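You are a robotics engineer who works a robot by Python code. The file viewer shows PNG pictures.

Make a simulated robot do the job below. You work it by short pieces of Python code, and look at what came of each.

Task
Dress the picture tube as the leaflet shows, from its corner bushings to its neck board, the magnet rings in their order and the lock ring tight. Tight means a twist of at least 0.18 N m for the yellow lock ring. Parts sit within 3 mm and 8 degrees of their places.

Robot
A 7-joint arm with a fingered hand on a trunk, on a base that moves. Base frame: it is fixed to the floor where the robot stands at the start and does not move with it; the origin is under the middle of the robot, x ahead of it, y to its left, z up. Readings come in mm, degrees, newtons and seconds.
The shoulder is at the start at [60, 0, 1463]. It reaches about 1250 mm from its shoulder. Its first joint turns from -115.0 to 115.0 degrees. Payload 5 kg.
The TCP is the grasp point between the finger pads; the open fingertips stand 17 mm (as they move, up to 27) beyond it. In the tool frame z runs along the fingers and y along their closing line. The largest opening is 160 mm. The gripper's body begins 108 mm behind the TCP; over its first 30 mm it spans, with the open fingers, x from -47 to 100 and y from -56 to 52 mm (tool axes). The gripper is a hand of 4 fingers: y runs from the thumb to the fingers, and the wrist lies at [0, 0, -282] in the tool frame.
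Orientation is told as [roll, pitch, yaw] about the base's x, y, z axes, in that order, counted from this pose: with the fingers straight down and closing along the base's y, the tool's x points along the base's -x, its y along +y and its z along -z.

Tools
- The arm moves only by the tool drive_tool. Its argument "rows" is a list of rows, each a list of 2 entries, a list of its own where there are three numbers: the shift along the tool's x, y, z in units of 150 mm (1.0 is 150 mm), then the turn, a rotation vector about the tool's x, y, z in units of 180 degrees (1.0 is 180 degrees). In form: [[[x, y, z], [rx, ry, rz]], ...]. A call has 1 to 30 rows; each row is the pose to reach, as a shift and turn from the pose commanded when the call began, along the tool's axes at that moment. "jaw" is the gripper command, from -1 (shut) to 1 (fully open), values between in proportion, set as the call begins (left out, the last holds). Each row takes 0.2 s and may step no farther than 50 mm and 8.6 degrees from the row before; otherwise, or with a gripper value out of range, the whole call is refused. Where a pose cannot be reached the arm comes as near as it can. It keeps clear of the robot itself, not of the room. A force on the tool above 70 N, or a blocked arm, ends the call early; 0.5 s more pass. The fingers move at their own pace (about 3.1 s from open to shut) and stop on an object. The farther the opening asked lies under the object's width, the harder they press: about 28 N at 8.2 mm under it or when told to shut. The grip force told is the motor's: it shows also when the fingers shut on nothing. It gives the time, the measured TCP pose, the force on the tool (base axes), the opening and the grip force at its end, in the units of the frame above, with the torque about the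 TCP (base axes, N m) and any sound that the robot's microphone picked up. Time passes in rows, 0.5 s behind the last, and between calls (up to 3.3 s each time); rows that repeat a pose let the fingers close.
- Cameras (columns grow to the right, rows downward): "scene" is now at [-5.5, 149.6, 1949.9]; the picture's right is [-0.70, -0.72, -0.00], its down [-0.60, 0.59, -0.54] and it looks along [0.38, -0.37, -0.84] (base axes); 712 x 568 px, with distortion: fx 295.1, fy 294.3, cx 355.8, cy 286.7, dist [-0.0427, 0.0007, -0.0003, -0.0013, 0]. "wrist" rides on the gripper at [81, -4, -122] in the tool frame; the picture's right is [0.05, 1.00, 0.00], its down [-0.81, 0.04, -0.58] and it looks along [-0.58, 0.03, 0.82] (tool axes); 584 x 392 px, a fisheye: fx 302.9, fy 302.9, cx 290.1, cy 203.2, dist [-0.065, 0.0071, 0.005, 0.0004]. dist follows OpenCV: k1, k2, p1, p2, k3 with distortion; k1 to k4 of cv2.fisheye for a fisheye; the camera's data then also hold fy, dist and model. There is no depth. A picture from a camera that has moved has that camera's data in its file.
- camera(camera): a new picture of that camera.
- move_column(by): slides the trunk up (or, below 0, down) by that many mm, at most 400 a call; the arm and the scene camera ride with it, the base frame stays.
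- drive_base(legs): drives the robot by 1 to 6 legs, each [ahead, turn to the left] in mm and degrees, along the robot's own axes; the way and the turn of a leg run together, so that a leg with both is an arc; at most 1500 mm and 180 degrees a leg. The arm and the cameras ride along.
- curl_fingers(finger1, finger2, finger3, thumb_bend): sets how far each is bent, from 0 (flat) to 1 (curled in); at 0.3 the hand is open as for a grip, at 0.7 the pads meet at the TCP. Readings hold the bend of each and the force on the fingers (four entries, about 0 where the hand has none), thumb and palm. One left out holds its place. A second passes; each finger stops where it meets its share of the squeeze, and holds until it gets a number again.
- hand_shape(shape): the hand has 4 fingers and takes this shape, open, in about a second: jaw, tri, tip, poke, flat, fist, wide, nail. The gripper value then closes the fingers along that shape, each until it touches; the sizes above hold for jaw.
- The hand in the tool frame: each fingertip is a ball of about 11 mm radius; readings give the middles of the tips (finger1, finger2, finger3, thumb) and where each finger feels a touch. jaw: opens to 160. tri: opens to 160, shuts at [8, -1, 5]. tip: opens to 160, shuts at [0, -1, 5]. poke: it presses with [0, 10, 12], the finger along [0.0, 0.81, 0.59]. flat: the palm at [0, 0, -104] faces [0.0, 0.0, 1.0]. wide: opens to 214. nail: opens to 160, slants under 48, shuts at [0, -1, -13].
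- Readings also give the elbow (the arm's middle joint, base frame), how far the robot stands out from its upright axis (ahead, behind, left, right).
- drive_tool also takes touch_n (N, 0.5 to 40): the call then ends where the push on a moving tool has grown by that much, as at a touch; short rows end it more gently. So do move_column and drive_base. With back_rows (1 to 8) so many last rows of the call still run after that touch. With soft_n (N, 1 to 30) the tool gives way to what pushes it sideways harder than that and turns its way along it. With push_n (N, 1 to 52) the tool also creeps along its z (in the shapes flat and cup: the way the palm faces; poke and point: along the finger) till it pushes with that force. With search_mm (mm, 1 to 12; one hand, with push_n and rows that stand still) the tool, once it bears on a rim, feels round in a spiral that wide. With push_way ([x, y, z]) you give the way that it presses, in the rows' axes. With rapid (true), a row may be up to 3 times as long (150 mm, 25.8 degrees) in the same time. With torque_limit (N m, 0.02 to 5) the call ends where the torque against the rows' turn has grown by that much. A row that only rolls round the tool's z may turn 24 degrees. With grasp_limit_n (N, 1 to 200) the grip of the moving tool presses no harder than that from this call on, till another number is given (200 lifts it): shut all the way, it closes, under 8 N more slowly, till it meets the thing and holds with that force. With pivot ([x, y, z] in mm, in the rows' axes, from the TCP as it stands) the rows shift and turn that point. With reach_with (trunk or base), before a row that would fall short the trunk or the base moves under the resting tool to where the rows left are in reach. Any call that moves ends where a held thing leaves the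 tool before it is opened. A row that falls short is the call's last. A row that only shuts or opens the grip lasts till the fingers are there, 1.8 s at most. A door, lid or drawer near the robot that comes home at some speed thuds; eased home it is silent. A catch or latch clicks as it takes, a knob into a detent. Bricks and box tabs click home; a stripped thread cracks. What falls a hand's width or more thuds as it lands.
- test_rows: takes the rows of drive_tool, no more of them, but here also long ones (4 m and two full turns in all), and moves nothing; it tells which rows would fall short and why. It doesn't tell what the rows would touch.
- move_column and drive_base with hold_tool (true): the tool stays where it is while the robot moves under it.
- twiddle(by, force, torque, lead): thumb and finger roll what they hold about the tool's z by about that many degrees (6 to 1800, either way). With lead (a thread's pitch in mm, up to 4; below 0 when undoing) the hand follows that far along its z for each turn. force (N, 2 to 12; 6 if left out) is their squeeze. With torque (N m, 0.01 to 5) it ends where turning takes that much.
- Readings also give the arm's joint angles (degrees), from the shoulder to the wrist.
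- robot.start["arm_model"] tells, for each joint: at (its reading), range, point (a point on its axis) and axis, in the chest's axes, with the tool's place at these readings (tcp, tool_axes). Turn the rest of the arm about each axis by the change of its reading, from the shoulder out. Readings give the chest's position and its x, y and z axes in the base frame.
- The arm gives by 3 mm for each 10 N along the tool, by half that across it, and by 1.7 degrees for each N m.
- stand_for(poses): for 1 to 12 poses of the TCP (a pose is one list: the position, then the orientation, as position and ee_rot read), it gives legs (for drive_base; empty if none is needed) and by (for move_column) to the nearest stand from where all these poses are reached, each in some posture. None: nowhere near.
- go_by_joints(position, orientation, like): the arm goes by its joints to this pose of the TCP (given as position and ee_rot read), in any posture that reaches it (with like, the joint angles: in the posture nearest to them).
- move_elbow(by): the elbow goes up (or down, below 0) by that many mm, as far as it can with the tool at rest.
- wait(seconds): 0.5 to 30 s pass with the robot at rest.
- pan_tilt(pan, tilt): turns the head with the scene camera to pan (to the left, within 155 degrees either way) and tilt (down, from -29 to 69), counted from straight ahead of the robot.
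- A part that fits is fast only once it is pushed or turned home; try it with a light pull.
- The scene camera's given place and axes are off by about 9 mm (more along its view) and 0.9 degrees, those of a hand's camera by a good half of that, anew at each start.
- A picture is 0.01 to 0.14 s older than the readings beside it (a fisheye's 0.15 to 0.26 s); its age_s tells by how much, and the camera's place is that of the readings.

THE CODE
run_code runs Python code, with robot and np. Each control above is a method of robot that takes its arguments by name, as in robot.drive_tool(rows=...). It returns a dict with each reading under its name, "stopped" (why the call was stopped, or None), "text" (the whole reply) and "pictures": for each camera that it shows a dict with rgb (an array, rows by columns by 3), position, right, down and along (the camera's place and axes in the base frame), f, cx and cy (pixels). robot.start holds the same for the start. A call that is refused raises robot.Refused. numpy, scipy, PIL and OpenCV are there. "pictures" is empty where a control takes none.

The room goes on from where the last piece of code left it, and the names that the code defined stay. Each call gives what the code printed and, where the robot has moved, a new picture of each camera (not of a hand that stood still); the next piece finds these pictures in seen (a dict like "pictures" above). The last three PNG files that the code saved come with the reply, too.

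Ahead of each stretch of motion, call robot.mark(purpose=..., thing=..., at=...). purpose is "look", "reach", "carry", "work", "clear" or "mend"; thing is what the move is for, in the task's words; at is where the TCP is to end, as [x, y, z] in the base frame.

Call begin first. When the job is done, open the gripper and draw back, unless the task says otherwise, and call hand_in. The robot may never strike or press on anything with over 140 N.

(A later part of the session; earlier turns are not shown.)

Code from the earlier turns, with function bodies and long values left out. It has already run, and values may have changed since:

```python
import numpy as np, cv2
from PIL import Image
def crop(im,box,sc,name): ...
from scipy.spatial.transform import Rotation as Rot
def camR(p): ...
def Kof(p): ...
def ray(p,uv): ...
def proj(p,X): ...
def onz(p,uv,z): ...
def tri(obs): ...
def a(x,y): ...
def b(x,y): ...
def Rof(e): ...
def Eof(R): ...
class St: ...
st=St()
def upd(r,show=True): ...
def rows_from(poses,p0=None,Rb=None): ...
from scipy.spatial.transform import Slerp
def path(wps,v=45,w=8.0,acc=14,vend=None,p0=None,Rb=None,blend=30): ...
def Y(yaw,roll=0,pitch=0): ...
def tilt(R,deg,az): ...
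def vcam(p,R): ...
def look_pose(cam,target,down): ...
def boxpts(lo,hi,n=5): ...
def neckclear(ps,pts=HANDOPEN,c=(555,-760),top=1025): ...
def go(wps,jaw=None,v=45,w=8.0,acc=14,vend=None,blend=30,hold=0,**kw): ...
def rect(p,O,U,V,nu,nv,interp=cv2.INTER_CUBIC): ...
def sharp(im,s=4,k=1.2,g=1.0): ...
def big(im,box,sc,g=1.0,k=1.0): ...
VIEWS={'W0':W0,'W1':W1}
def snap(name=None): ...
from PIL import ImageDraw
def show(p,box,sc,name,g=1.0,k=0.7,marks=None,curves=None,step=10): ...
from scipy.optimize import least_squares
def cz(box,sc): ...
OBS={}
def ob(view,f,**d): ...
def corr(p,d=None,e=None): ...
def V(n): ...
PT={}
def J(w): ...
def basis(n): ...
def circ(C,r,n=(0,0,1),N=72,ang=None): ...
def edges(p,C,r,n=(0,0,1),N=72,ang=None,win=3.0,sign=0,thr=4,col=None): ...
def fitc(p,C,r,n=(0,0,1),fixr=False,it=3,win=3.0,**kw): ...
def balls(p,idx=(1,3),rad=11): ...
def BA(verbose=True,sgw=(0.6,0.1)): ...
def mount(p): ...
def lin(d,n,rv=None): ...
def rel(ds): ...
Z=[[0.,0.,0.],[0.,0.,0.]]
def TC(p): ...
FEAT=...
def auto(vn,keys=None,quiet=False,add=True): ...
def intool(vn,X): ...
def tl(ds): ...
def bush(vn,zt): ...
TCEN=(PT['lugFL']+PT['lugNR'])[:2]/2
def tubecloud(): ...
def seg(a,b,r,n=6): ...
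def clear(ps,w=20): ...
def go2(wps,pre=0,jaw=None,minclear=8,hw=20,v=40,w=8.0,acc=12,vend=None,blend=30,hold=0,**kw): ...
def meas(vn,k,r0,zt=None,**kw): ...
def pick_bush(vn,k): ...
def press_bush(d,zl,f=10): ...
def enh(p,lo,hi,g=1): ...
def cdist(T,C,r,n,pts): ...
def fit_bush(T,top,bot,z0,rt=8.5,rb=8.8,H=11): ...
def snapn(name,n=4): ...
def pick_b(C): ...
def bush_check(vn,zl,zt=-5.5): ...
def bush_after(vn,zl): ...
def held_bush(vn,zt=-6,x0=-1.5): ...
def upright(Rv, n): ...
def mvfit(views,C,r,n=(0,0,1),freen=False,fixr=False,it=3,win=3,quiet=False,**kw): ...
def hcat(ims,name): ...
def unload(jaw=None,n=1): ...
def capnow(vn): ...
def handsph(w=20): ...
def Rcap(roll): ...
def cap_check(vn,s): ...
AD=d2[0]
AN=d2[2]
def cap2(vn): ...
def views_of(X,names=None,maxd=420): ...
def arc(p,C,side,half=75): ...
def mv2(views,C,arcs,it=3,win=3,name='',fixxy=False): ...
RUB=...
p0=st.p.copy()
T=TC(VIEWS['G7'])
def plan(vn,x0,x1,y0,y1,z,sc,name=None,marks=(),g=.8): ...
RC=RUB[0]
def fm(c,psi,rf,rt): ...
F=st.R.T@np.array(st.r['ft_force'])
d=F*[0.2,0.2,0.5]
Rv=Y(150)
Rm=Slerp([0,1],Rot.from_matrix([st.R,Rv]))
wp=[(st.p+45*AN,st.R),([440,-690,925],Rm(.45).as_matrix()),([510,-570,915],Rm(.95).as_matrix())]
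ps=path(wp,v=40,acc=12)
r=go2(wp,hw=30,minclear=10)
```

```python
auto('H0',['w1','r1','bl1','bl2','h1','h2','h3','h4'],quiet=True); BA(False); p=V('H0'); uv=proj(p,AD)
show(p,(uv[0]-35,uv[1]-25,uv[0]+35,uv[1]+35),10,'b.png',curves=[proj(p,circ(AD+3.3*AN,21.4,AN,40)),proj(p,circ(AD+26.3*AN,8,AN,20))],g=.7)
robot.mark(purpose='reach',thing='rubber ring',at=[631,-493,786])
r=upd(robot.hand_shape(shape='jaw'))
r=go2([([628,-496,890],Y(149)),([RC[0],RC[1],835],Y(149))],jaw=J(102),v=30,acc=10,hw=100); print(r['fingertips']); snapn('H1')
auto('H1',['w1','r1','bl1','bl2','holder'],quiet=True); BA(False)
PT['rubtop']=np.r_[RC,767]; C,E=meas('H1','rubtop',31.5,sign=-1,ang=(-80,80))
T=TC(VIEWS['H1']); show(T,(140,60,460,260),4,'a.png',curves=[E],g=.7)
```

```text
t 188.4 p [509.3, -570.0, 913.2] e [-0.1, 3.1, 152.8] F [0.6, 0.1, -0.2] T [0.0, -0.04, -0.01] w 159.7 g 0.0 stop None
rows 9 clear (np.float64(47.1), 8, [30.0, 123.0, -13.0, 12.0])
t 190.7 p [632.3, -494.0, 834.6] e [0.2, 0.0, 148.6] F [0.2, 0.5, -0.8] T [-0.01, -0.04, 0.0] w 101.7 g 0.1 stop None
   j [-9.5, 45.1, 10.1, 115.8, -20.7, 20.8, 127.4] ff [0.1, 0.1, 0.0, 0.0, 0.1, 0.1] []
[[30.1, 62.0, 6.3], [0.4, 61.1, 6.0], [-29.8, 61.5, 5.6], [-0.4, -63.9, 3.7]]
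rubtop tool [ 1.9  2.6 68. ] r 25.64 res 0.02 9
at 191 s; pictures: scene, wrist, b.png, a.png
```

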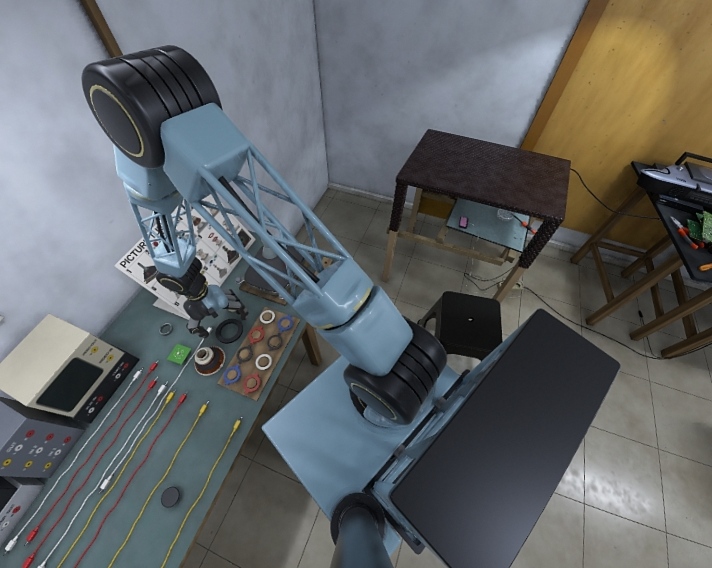

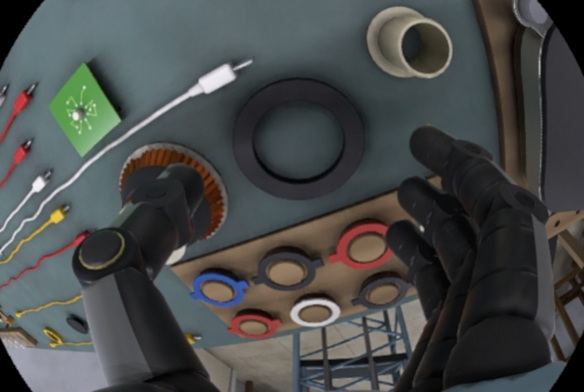

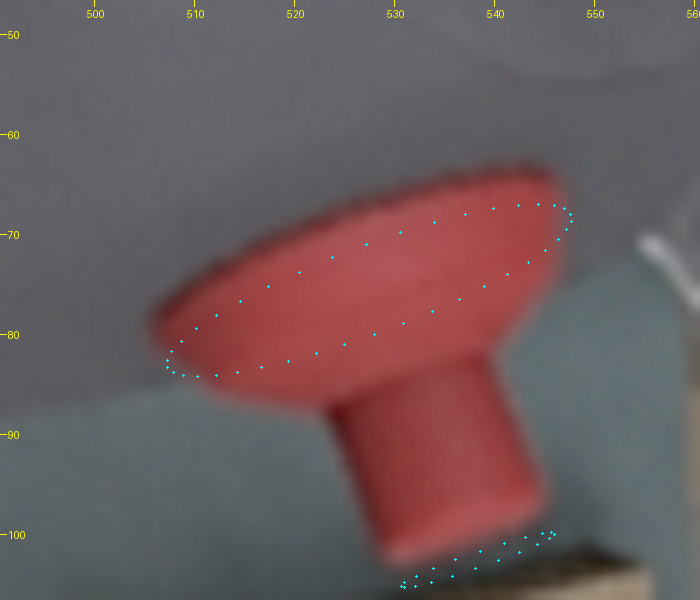

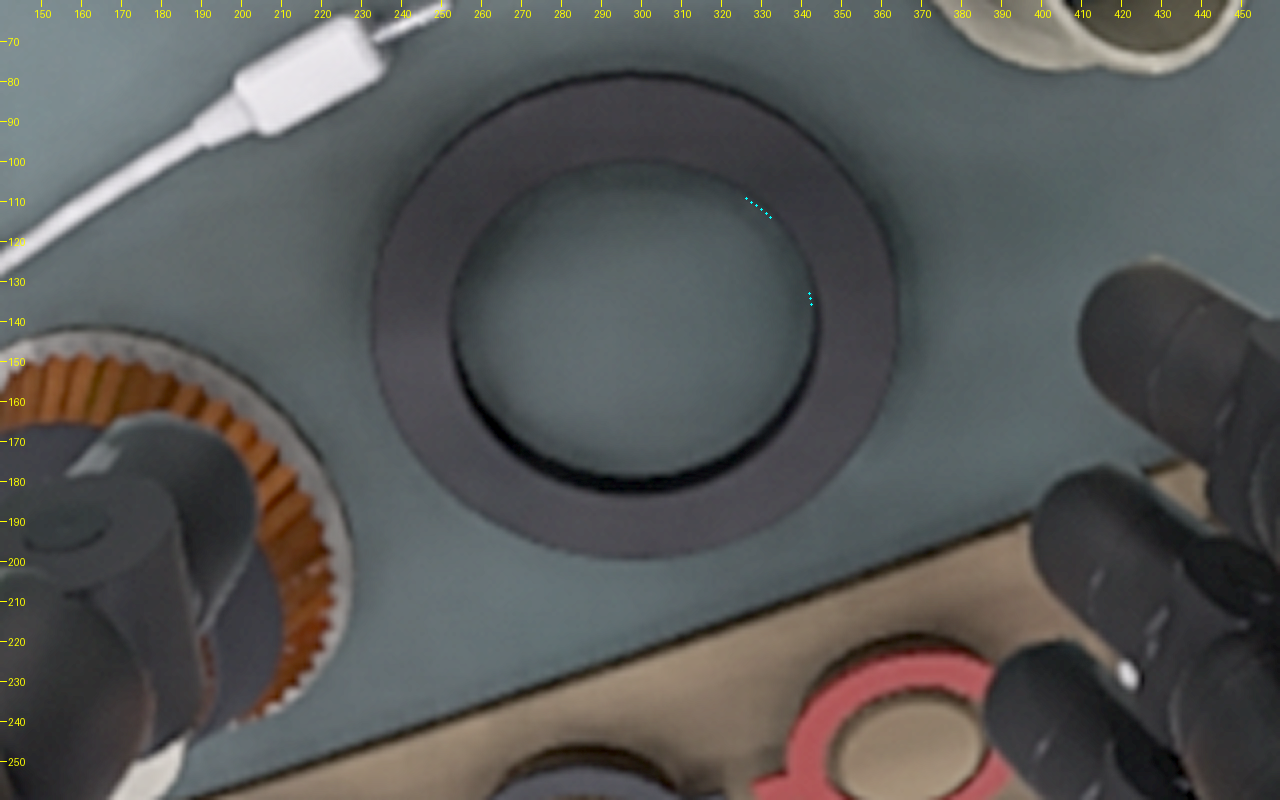

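```python
X=intool('H1',PT['rubtop']); o=fitc(T,X,46,sign=1,ang=(100,260),thr=2); i_=fitc(T,X,31.5,sign=1,ang=(115,245),thr=2); print(X,o[:3],i_[:3])
o=fitc(T,X,46,sign=1,ang=(60,300),thr=2); print(o[:3])
C=o[0]; d=C[:2]-np.array([-1.0,0.0]); zt=C[2]+7.5-16.5; print(d,zt)
if abs(o[1]-46)<1 and np.linalg.norm(d)<6:
    r=upd(robot.drive_tool(rows=tl([[d[0],d[1],zt-z] for z in (48,34,22,14,9,6,4,2,0,-2,-4)]),touch_n=2.5)); print(r['finger forces'],r.get('touch')); snapn('H2')
```

```text
[-1.8 -1.3 68. ] (array([-1.7, -1.7, 68. ]), np.float64(46.412712535885234), np.float64(0.07597860563783243)) (array([-1.8, -1.8, 68. ]), np.float64(31.966722001742312), np.float64(0.05008758293307025))
(array([-1.6, -1.6, 68. ]), np.float64(46.464578182009134), np.float64(0.11534449261293389))
[-0.6 -1.6] 59.04962167242482
t 194.1 p [632.4, -492.1, 778.5] e [0.2, 0.1, 148.6] F [-0.5, 0.2, 0.9] T [0.01, 0.03, 0.01] w 101.2 g 0.1 stop stopped in row 10: the force on the tool changed by as much as was asked; the commanded pose now lies on the row's line, as far along as the tool got
[0.0, 0.2, 0.4, 0.1, 0.0, 0.0] None
at 194 s; pictures: scene, wrist
```

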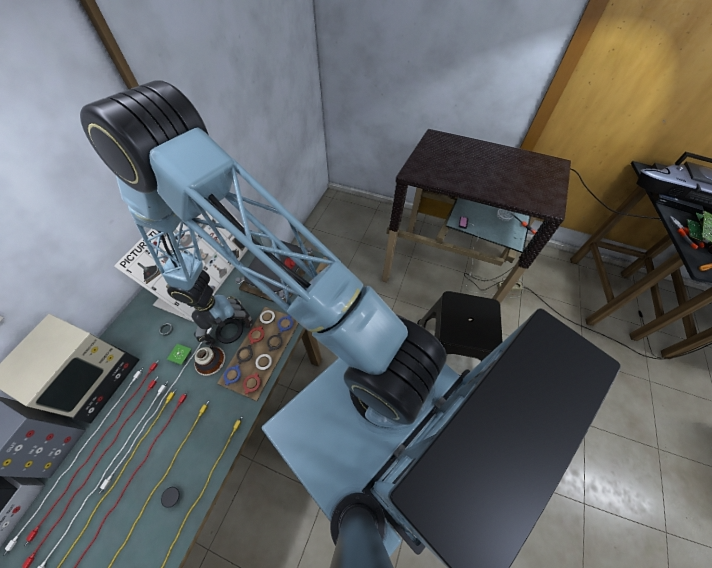

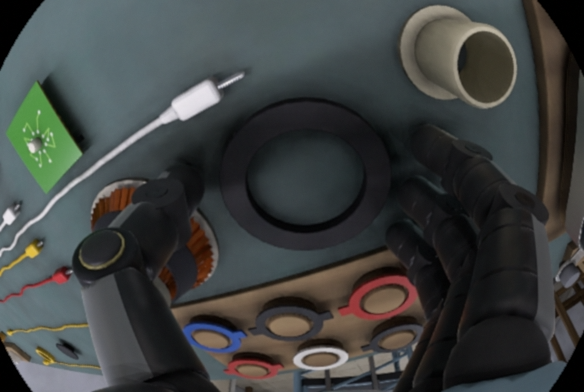

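```python
r=upd(robot.drive_tool(rows=tl([[0,0,-0.4]]*7),jaw=-1,grasp_limit_n=7)); print(r['fingertips'],r['finger forces'],r.get('touch'),st.R.T@r['ft_force']); snapn('H3')
```

```text
t 196.6 p [631.0, -492.8, 778.6] e [0.0, 0.1, 148.9] F [0.0, 0.5, 2.0] T [0.05, -0.03, 0.01] w 77.0 g 5.4 stop None
[[30.9, 39.6, 5.8], [-0.1, 50.4, 6.2], [-30.2, 41.6, 6.7], [0.3, -57.5, 4.3]] [1.5, 0.7, 1.5, 0.0, 3.9, 0.0] [[24.3, 34.0, 10.5], [-2.2, 42.8, 11.0], [-24.2, 36.0, 11.0], [1.4, -48.4, 10.0]] [-0.3 -0.4 -2. ]
at 197 s; pictures: scene, wrist
```

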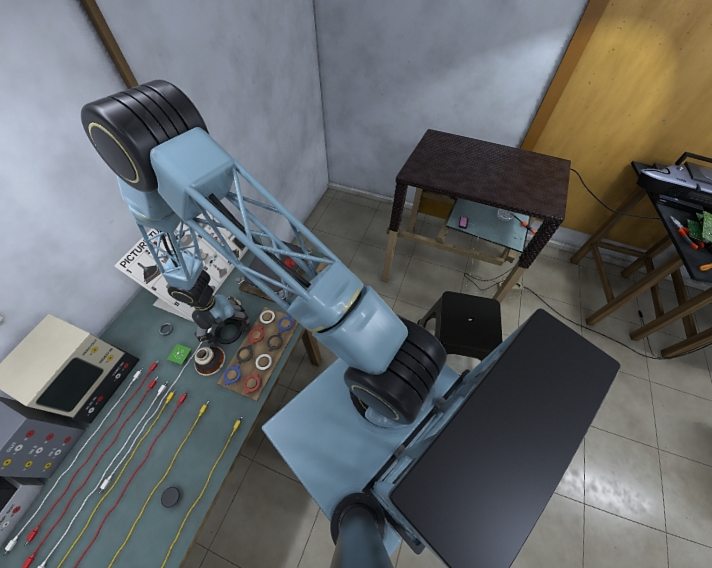

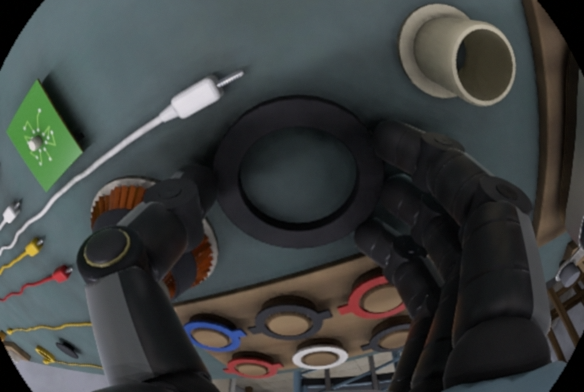

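```python
r=upd(robot.drive_tool(rows=[Z]*3,push_n=7)); print(r['fingertips'],r['finger forces'],r.get('touch'),st.R.T@r['ft_force'])
robot.mark(purpose='carry',thing='rubber ring',at=[572,-773,921])
r=upd(robot.drive_tool(rows=rel([[0,0,z] for z in (4,8,12,16)]))); print(r['fingertips'],r['finger forces'],r.get('touch'),st.R.T@r['ft_force']); snapn('H4')
```

```text
t 197.5 p [631.0, -492.9, 778.3] e [0.1, 0.0, 148.9] F [-0.5, 0.0, 9.1] T [0.0, 0.13, 0.04] w 77.0 g 4.9 stop None
[[30.9, 39.6, 5.8], [-0.1, 50.4, 6.2], [-29.7, 41.5, 6.4], [0.3, -57.5, 4.3]] [2.1, 0.9, 5.4, 0.1, 5.6, 0.1] [[25.9, 35.0, 11.0], [-2.3, 43.8, 11.1], [-28.1, 39.5, 16.4], [1.3, -48.2, 11.1]] [-0.4  0.3 -9.1]
t 198.7 p [630.4, -493.4, 786.1] e [0.2, 0.0, 148.6] F [-0.2, -0.2, -0.8] T [0.02, 0.02, 0.03] w 56.7 g 6.8 stop stopped in row 4: the held thing left the tool; the commanded pose is now the measured one
[[30.0, 31.9, 6.3], [0.0, 42.3, 6.1], [-30.0, 30.6, 6.7], [0.0, -42.8, 3.5]] [0.0, 0.1, 0.1, 0.0, 0.1, 0.0] None [-0.1  0.3  0.8]
at 199 s; pictures: scene, wrist
```

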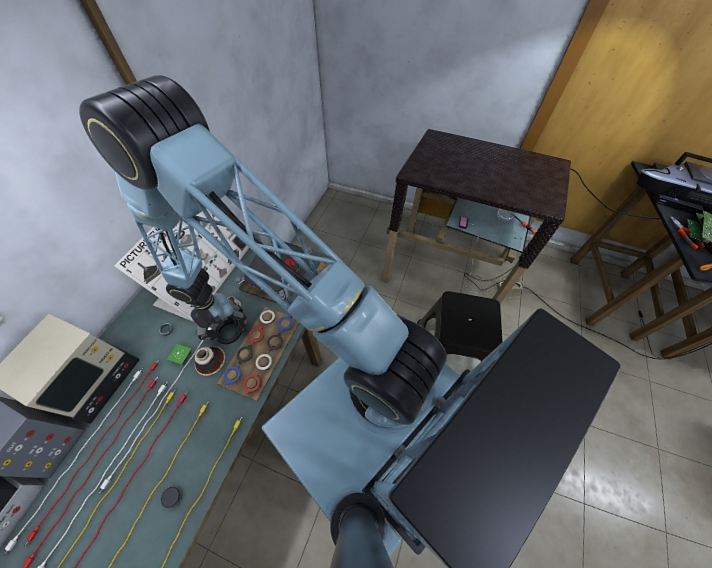

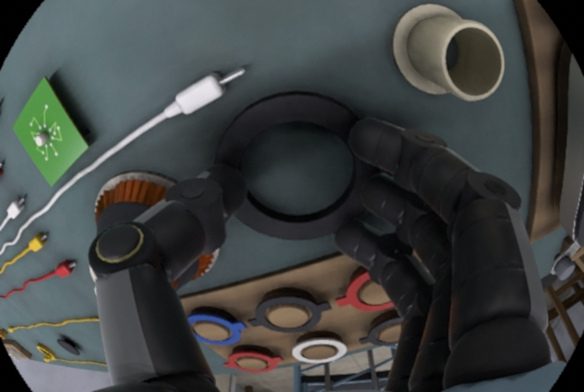

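```python
I1=plan('H0',470,720,-700,-420,768,3); I2=plan('A1',470,720,-700,-420,812,3); hcat([I1,I2],'a.png')
auto('H4',['r1','bl2','holder'],quiet=True); BA(False)
p=V('H4'); o=fitc(p,np.r_[RC,767.5],46,sign=1,thr=2,win=8); print(o[:3])
W=seen['wrist']; print(st.r['grip_width'])
```

```text
(array([ 633.9, -491.1,  767.5]), np.float64(46.34200258176335), np.float64(0.18038846919198903))
56.7
at 199 s; pictures: a.png
```

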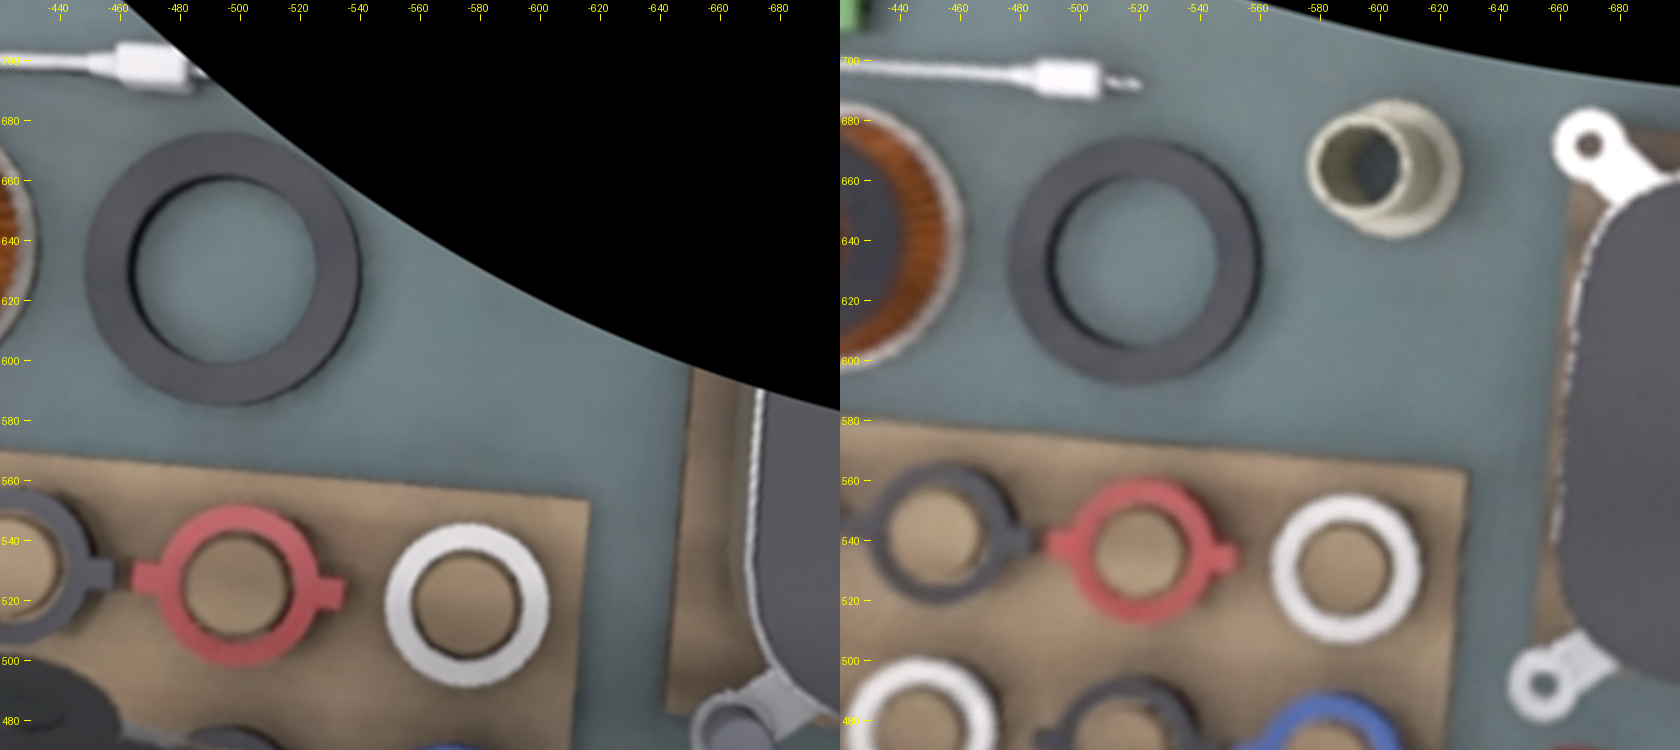

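```python
robot.mark(purpose='mend',thing='rubber ring',at=[610,-522,762])
RC=o[0][:2]; OBS.pop('rubber'); FEAT.pop('rubber')
Rp=Y(162)@Rot.from_rotvec(np.radians([-5,0,0])).as_matrix()
pin=np.r_[RC+39*np.array([np.cos(np.radians(232)),np.sin(np.radians(232))]),762]
r=go2([([620,-505,845],Y(156))],v=25,acc=10,hw=30)
r=upd(robot.hand_shape(shape='nail'))
r=upd(robot.drive_tool(rows=rows_from(path([(pin+[0,0,70],Rp)],v=4,w=1.2,acc=4,vend=4)),jaw=J(26))); print(r['fingertips'])
r=go2([(pin+[0,0,28],Rp)],v=15,acc=8,hw=26,minclear=2); snapn('H5'); auto('H5',['r1','bl2','holder','w1'],quiet=True); BA(False)
p=V('H5'); o=fitc(p,np.r_[RC,767.5],46,sign=1,thr=2,win=4); print(o[:3],pin,[ (st.p+st.R@np.array(q)).round().tolist() for q in r['fingertips']])
```

```text
rows 5 clear (np.float64(33.9), 1, [30.0, 123.0, -13.0, 12.0])
t 200.7 p [620.9, -505.2, 845.6] e [0.0, 0.1, 156.2] F [0.5, 0.0, 1.0] T [0.0, 0.02, 0.0] w 3.2 g 0.1 stop None
   j [-7.6, 43.5, 10.7, 117.5, -21.3, 20.6, 119.3] ff [0.0, 0.1, 0.1, 0.0, 0.1, 0.0] []
t 201.6 p [621.0, -505.2, 845.5] e [0.0, 0.1, 156.4] F [1.0, 0.5, 0.4] T [0.02, 0.0, -0.03] w 160.1 g 0.0 stop None
t 203.5 p [609.6, -521.4, 830.5] e [4.8, 0.1, 161.9] F [0.6, 0.3, 0.1] T [0.0, 0.02, -0.01] w 66.4 g 0.1 stop None
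[[29.4, 124.3, -13.5], [-0.5, 34.1, -9.8], [-30.8, 125.0, -14.9], [-0.5, -52.7, 4.1]]
rows 4 clear (np.float64(8.9), 2, [30.0, 123.0, -13.0, 12.0])
t 204.9 p [609.2, -522.0, 789.9] e [4.8, 0.1, 161.8] F [0.2, 0.0, -0.2] T [-0.03, -0.01, 0.0] w 26.8 g 0.0 stop None
   j [-13.7, 48.9, 3.9, 116.5, -27.7, 16.9, 121.2] ff [0.0, 0.0, 0.0, 0.0, 0.0, 0.0] []
(array([ 633.7, -490.6,  767.5]), np.float64(46.102513032185556), np.float64(0.19236273030221085)) [ 609.9 -521.9  762. ] [[599.0, -648.0, 814.0], [601.0, -542.0, 803.0], [542.0, -630.0, 816.0], [618.0, -496.0, 802.0]]
at 205 s; pictures: scene, wrist
```

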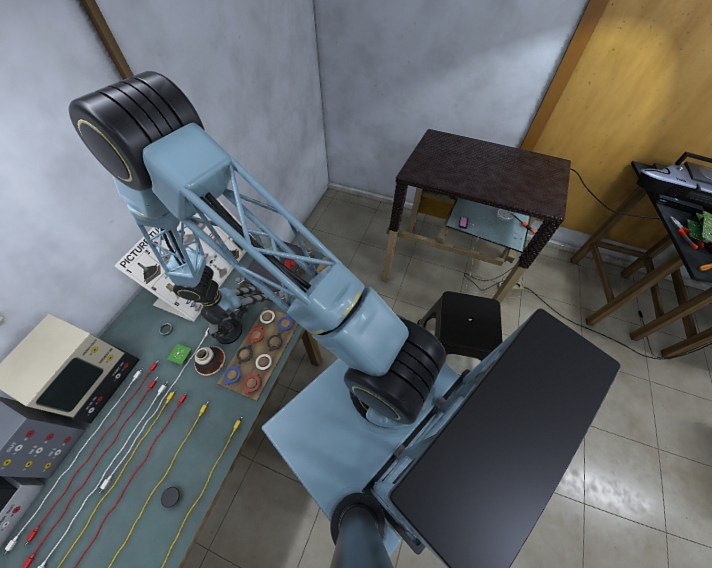

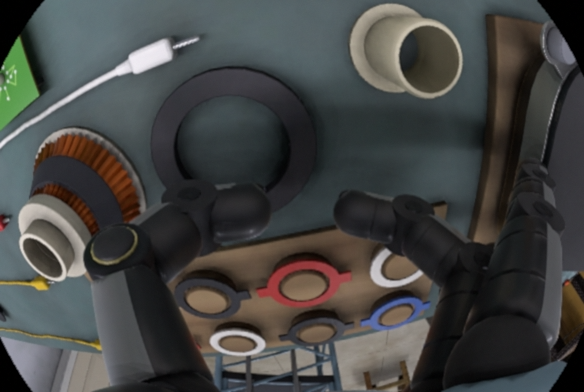

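```python
r=upd(robot.drive_tool(rows=rel([[0.3,0.8,-z] for z in (8,15,20,23,25,27,29,31,33)]),touch_n=2.5)); print(r['finger forces'],r.get('touch'))
if st.p[2]<764:
    r=upd(robot.drive_tool(rows=rel([[0,0,0.6]]*5),jaw=-1,grasp_limit_n=9)); print(r['fingertips'],r['finger forces'],r.get('touch')); snapn('H6')
```

```text
t 207.5 p [609.5, -520.9, 759.6] e [5.0, -0.5, 161.8] F [-0.6, 0.2, 2.0] T [0.07, 0.01, 0.0] w 27.4 g 0.2 stop stopped in row 9: the force on the tool changed by as much as was asked; the commanded pose now lies on the row's line, as far along as the tool got
[0.1, 0.0, 0.1, 0.0, 1.2, 0.1] [None, None, None, [0.4, -27.6, -2.2]]
t 210.0 p [608.3, -521.2, 763.4] e [5.8, -0.4, 161.9] F [-0.2, -1.8, 4.2] T [-0.44, 0.21, 0.02] w 7.0 g 8.9 stop None
[[30.9, 97.4, 3.2], [0.4, 13.1, -12.5], [-29.5, 106.1, -0.5], [-0.3, -17.6, -13.9]] [1.1, 6.9, 3.7, 0.0, 6.8, 0.0] [[29.6, 97.6, 12.4], [-2.3, 5.2, -3.6], [-30.0, 105.3, 8.6], [-1.1, -10.5, -2.1]]
at 210 s; pictures: scene, wrist
```

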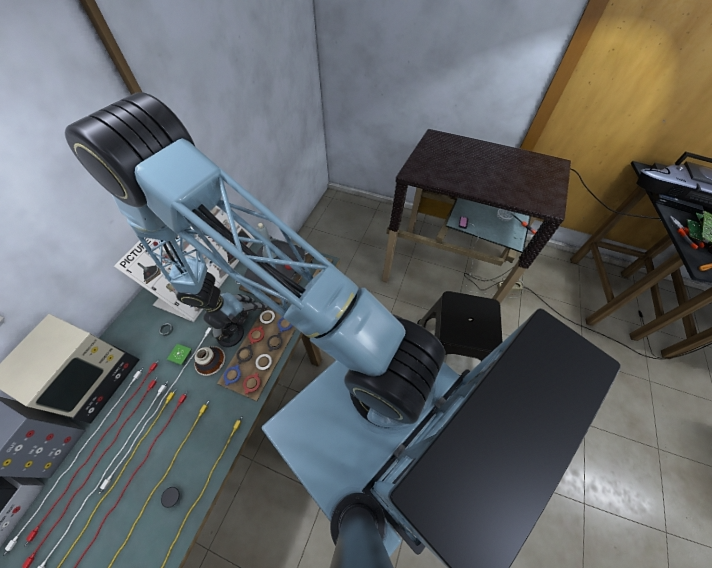

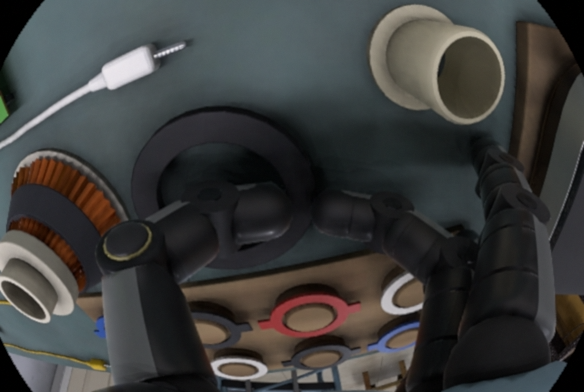

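```python
def ringT(vn,X,r0=46,n=(0,0,1),**kw):
    T=TC(VIEWS[vn]); o=fitc(T,X,r0,n,**kw); return T,o
auto('H6',['r1','holder'],quiet=True); BA(False); p=V('H6'); o=fitc(p,np.r_[onz(p,(222,186),767)],46,sign=1,thr=2,win=8,ang=(-100,60),fixr=True); print(o[:3])
r=upd(robot.drive_tool(rows=rel([[0,0,z] for z in (4,9,14,16)]))); print(r['fingertips'],r['finger forces'],r.get('touch'),r['torque']); snapn('H7')
hcat([show(enh(TC(VIEWS[v]),5,120,.8),(115,85,345,285),3.5,None) for v in('H6','H7')],'a.png')
```

```text
(array([ 627.7, -487.4,  767. ]), 46, np.float64(0.20088309988381425))
t 211.3 p [610.1, -522.0, 778.2] e [5.1, -0.3, 161.8] F [-0.2, -0.1, -0.6] T [-0.02, -0.03, 0.0] w 5.9 g 3.5 stop None
[[29.9, 102.4, 0.0], [0.3, 12.5, -10.5], [-30.7, 101.9, 1.5], [-0.3, -17.6, -13.9]] [0.0, 3.9, 0.0, 0.1, 3.6, 0.1] [None, [-1.4, 5.3, -1.7], None, [-0.9, -10.4, -0.6]] [-0.02, -0.03, 0.0]
at 211 s; pictures: scene, wrist, a.png
```

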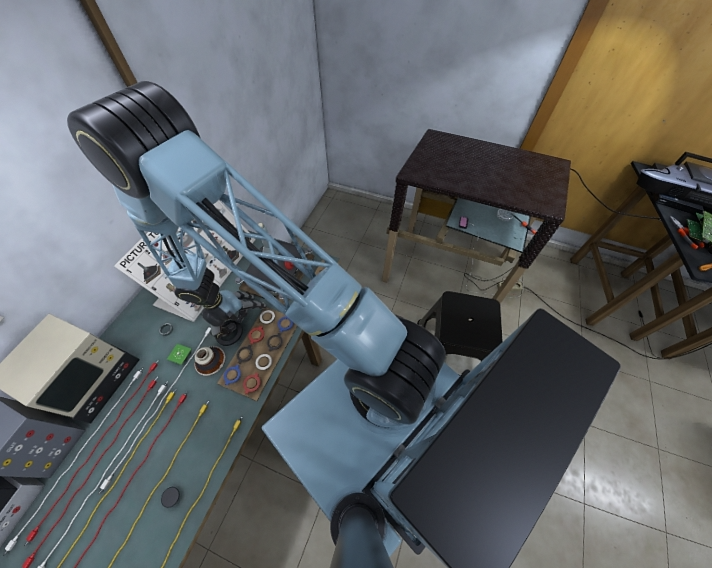

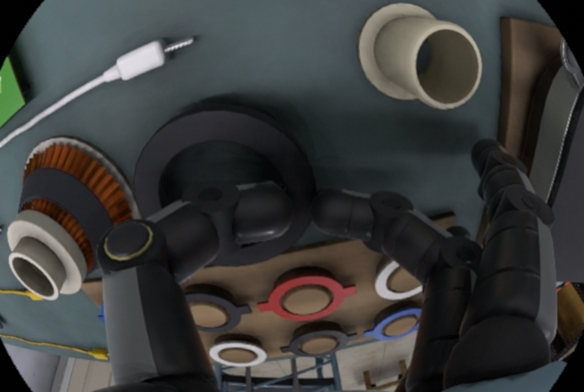

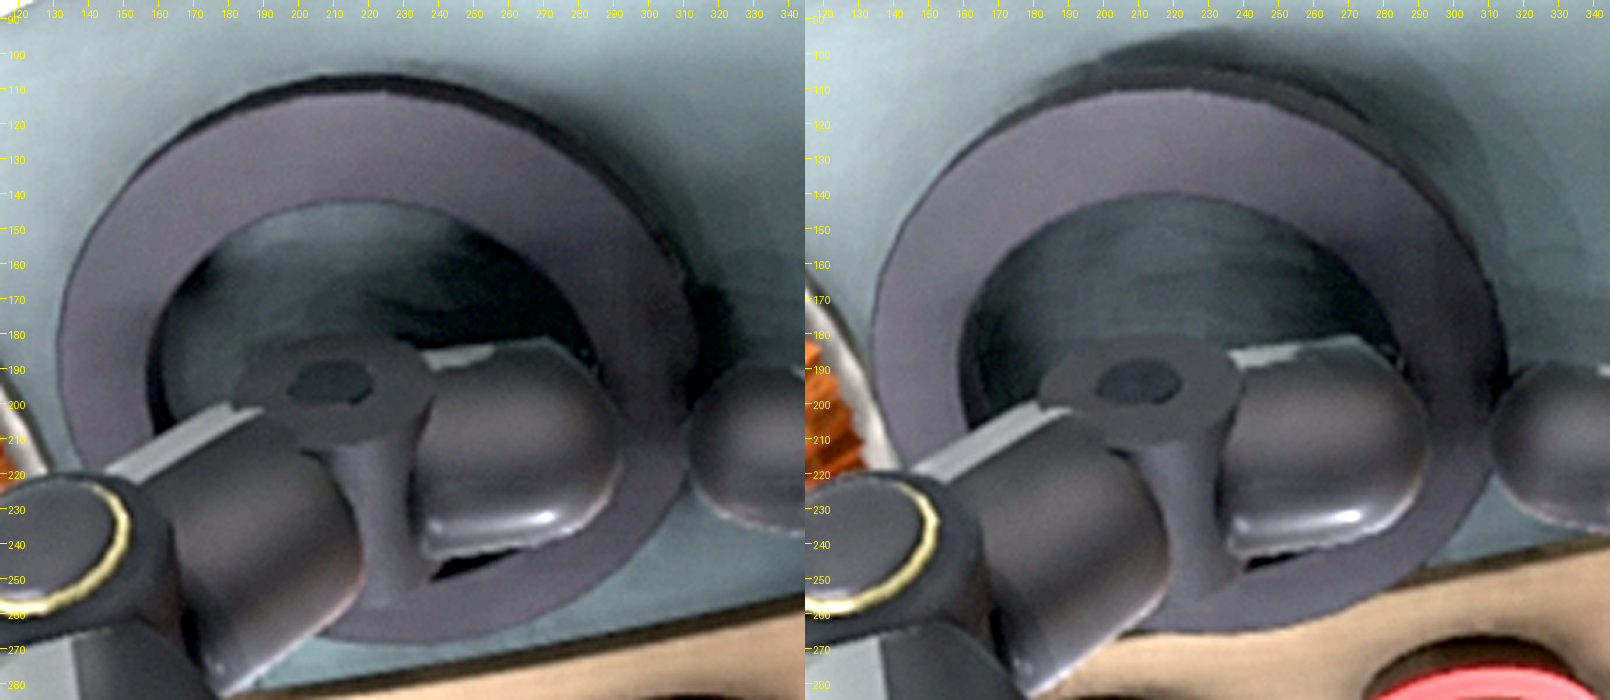

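```python
Rp2=Y(175)@Rot.from_rotvec(np.radians([-5,0,0])).as_matrix()
r=go2([([591,-522.4,777],Rp2)],v=14,acc=7,w=5,hw=10,minclear=2)
r=upd(robot.drive_tool(rows=rel([[0,0,-z] for z in (3,6,8,10,12,14,16)]),touch_n=1.8)); print(r['finger forces'],r.get('touch')); snapn('H8')
p=V('H8'); print(fitc(p,np.r_[onz(p,(222,186),771)],46,sign=1,thr=2,win=8,ang=(-100,60),fixr=True)[:3])
```

```text
rows 5 clear (np.float64(8.0), 1, [30.0, 123.0, -13.0, 12.0])
t 212.8 p [590.5, -520.4, 775.2] e [5.0, 0.0, 175.3] F [-0.9, -0.6, 0.5] T [-0.04, 0.03, -0.01] w 5.5 g 4.0 stop None
   j [-14.9, 49.6, 2.1, 119.4, -32.9, 12.1, 113.4] ff [0.1, 4.1, 0.1, 0.1, 3.8, 0.0] []
t 214.4 p [590.3, -521.7, 766.9] e [5.0, 0.0, 175.2] F [0.4, 0.4, 0.4] T [-0.02, -0.03, 0.02] w 6.5 g 4.7 stop stopped in row 6: the force on the tool changed by as much as was asked; the commanded pose now lies on the row's line, as far along as the tool got
[0.0, 4.6, 0.0, 0.0, 4.4, 0.0] [None, [-2.5, 6.1, -2.4], None, [-0.8, -10.3, -2.1]]
(array([ 598.7, -485.3,  771. ]), 46, np.float64(0.15984042742014637))
at 214 s; pictures: scene, wrist
```

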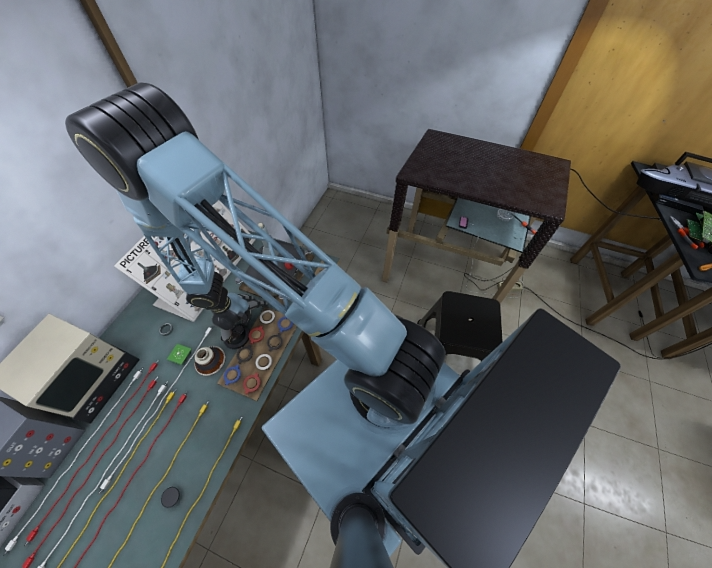

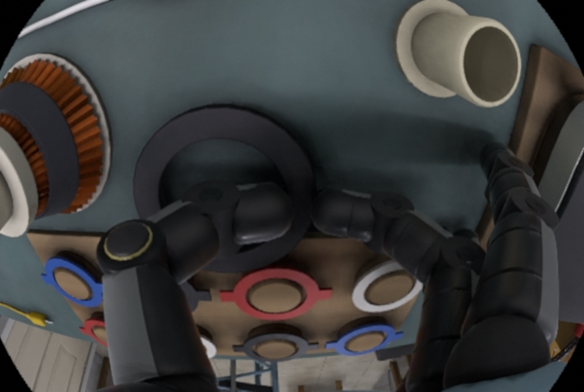

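```python
r=upd(robot.drive_tool(rows=[Z]*2,jaw=J(25)))
robot.mark(purpose='reach',thing='rubber ring',at=[599,-485,779])
r=go2([(st.p+[0,3,30],st.R),([599,-487,842],Y(193))],v=25,acc=10,hw=26,minclear=1,blend=15)
r=upd(robot.hand_shape(shape='jaw'))
r=upd(robot.drive_tool(rows=lin([0,0,-24],5),jaw=J(104))); snapn('H9'); auto('H9',['r1','bl2','holder','w1','r2','w2','bl1'],quiet=True); BA(False)
p=V('H9'); RB=mvfit(['H9'],[599,-485,770],46,[0.07,0,1],freen=True,fixr=True,sign=1,thr=2,win=5)
show(p,(200,70,400,240),5,'a.png',g=.7,curves=[proj(p,circ(*RB))])
```

```text
t 216.2 p [590.4, -521.7, 767.0] e [5.0, 0.0, 175.2] F [-0.7, 0.2, -0.2] T [0.0, -0.02, 0.0] w 23.8 g 0.1 stop None
rows 6 clear (np.float64(11.8), 0, [30.0, 123.0, -13.0, 12.0])
t 217.9 p [600.2, -486.4, 842.2] e [0.3, -0.1, -167.2] F [-0.3, -0.1, -0.2] T [0.02, 0.05, 0.0] w 23.8 g 0.1 stop None
   j [-4.7, 43.3, 15.8, 120.9, -33.9, 20.0, 95.9] ff [0.0, 0.0, 0.0, 0.0, 0.0, 0.1] []
t 218.8 p [599.9, -486.5, 842.2] e [0.2, 0.0, -167.3] F [-0.3, 0.5, 0.0] T [0.03, 0.02, -0.02] w 156.5 g 0.1 stop None
t 220.3 p [599.6, -485.8, 818.7] e [0.2, 0.0, -167.3] F [-0.1, 0.7, -0.4] T [0.01, -0.03, 0.01] w 107.6 g 2.8 stop None
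C [ 598.1 -482.6  778.5] r 46 n [0.012, -0.023, 1.0] 0.2
at 220 s; pictures: scene, wrist, a.png
```

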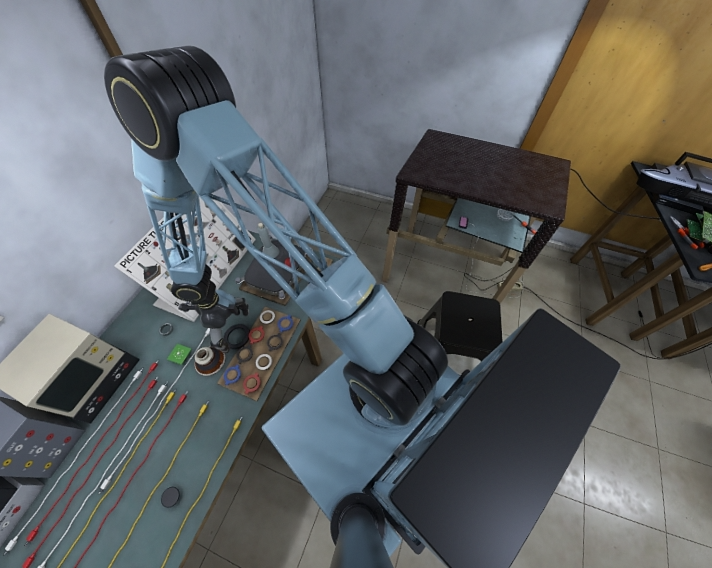

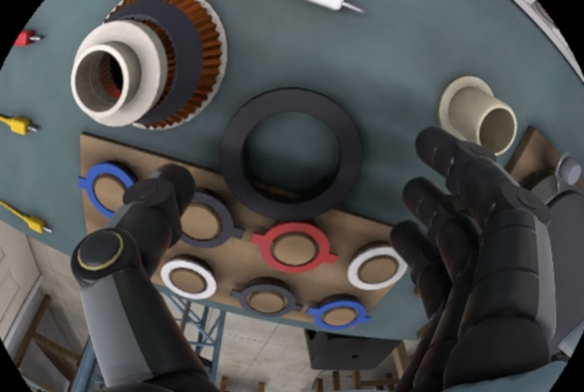

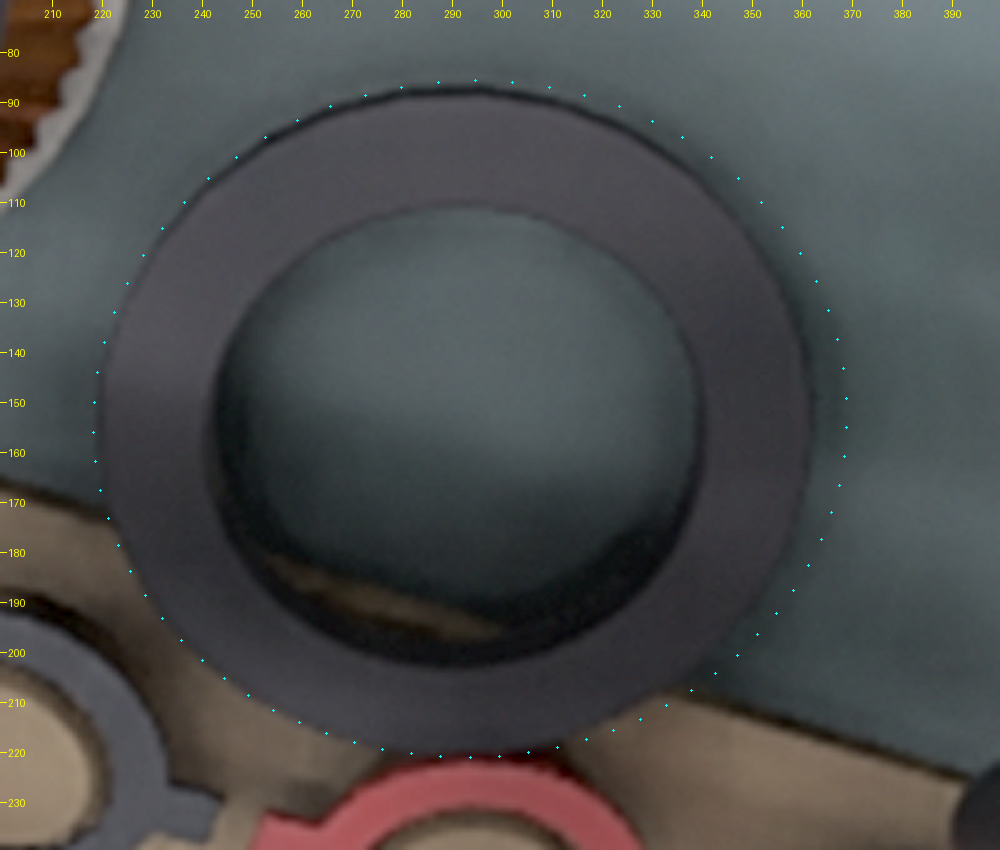

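```python
po=[(291,88.7),(220.5,152),(362.3,153),(291,219.7),(240,107.5),(342,108),(340.5,202)]; pi_=[(290,111),(241,155),(340.7,155),(291,202.8)]
def f(x):
    n=np.array([x[3],x[4],1]); return np.r_[cdist(p,x[:3],46,n,po),cdist(p,x[:3],31.7,n,pi_),(x[2]-770)*.3]
so=least_squares(f,[598,-481,770,.05,0]); print(so.x.round(3).tolist(),so.fun.round(1))
C=intool('H9',so.x[:3]); print(C)
d=C[:2]-np.array([-0.5,-2.0]); zt=st.p[2]-778.5
r=upd(robot.drive_tool(rows=tl([[d[0],d[1],zt-z] for z in (32,22,14,9,6,4,2,0,-2,-4)]),touch_n=2.5)); print(r['finger forces'],r.get('touch')); snapn('H10')
```

```text
[593.446, -481.652, 768.922, 0.061, 0.042] [ 0.5  0.6  0.2  0.1 -0.2 -0.3  0.2 -0.2 -0.4 -0.1 -0.3 -0.3]
[-5.1 -6.7 50.1]
t 222.7 p [594.5, -484.1, 782.5] e [0.0, 0.0, -167.3] F [0.0, 1.1, 0.9] T [0.09, 0.04, -0.02] w 103.4 g 0.0 stop stopped in row 7: the force on the tool changed by as much as was asked; the commanded pose now lies on the row's line, as far along as the tool got
[0.1, 0.1, 0.0, 0.1, 1.0, 0.0] [None, None, None, [-6.8, -72.6, 17.1]]
at 223 s; pictures: scene, wrist
```

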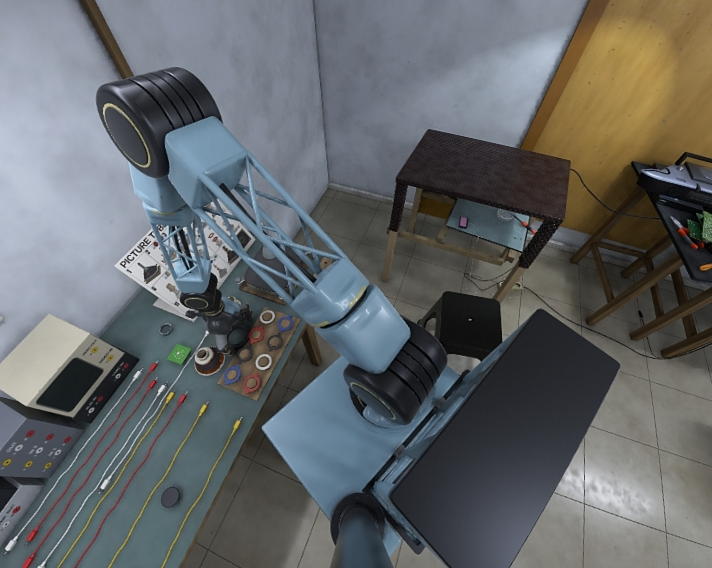

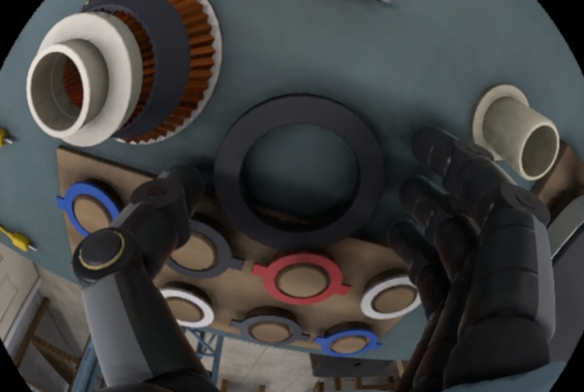

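```python
Rn=Y(186.5); pn=np.array([594.0,-483.7,0])
r=upd(robot.drive_tool(rows=rows_from([(np.r_[pn[:2],st.p[2]+1.5],Slerp([0,1],Rot.from_matrix([st.R,Rn]))(.5).as_matrix())]+[(np.r_[pn[:2],st.p[2]+z],Rn) for z in (1.5,0,-1.5,-3,-4.5,-6,-7.5)]),touch_n=2.5)); print(r['finger forces'],r.get('touch'))
if st.p[2]<780:
    r=upd(robot.drive_tool(rows=tl([[0,0,-0.4]]*7),jaw=-1,grasp_limit_n=7)); print(r['fingertips'],r['finger forces'],r.get('touch'),st.R.T@r['ft_force']); snapn('H11')
```

```text
t 224.9 p [592.9, -484.5, 778.0] e [0.1, -0.1, -173.3] F [0.6, -0.2, 0.9] T [-0.05, 0.02, -0.02] w 103.2 g 0.0 stop stopped in row 8: the force on the tool changed by as much as was asked; the commanded pose now lies on the row's line, as far along as the tool got
[0.0, 0.2, 0.3, 0.0, 0.1, 0.0] None
t 227.6 p [592.9, -481.9, 779.0] e [0.0, -0.2, -173.2] F [0.3, -1.1, 1.0] T [-0.04, -0.01, 0.09] w 78.4 g 7.1 stop None
[[29.9, 42.4, 6.2], [0.5, 50.8, 6.3], [-29.9, 40.8, 6.4], [0.1, -56.6, 3.6]] [1.6, 1.7, 3.2, 0.1, 4.7, 0.0] [[26.1, 35.3, 9.9], [-0.4, 42.8, 7.7], [-32.1, 37.3, 9.8], [-0.1, -46.6, 6.7]] [ 0.2  1.1 -1. ]
at 228 s; pictures: scene, wrist
```

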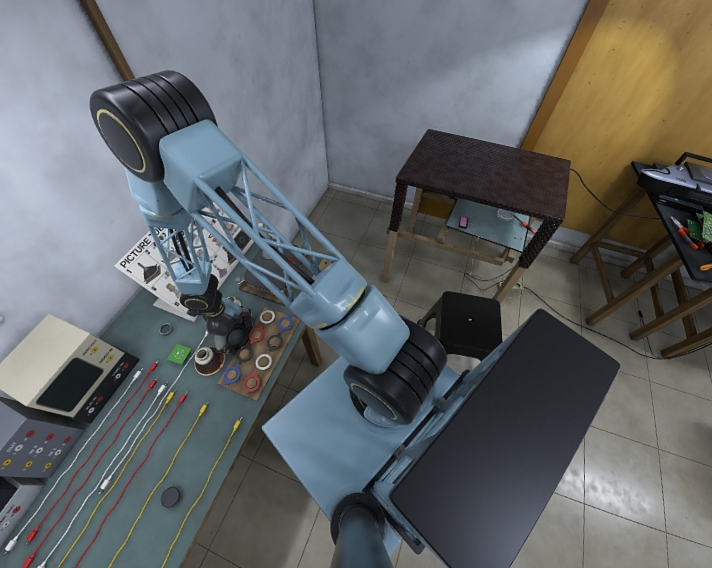

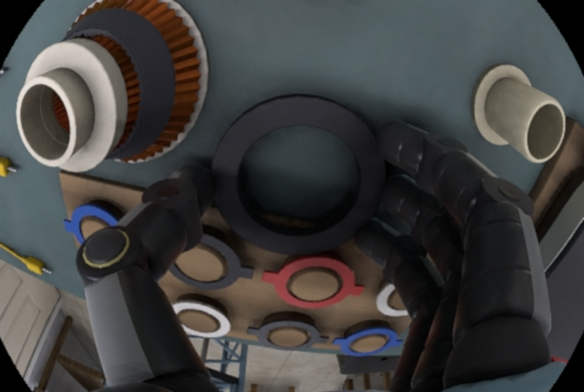

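```python
robot.mark(purpose='carry',thing='rubber ring',at=[572,-773,921])
r=upd(robot.drive_tool(rows=rel([[0,0,z] for z in (2,5,9,15,15,15)]))); print(r['fingertips'],r['finger forces'],r.get('touch'),st.R.T@r['ft_force']); snapn('H12')
hcat([show(enh(TC(VIEWS[v]),5,120,.8),(195,85,405,275),3.5,None) for v in('H11','H12')],'a.png')
```

```text
t 228.9 p [591.7, -482.5, 792.2] e [0.0, -0.1, -173.2] F [0.1, -0.2, -0.9] T [0.01, -0.01, -0.02] w 76.7 g 7.1 stop None
[[30.0, 38.8, 5.8], [0.0, 49.6, 6.0], [-30.2, 40.1, 6.3], [0.1, -56.6, 3.6]] [0.0, 1.8, 3.5, 0.0, 5.1, 0.1] [None, [-1.1, 41.9, 10.8], [-26.5, 32.8, 6.7], [-0.3, -47.7, 5.5]] [0.1 0.2 0.9]
at 229 s; pictures: scene, wrist, a.png
```

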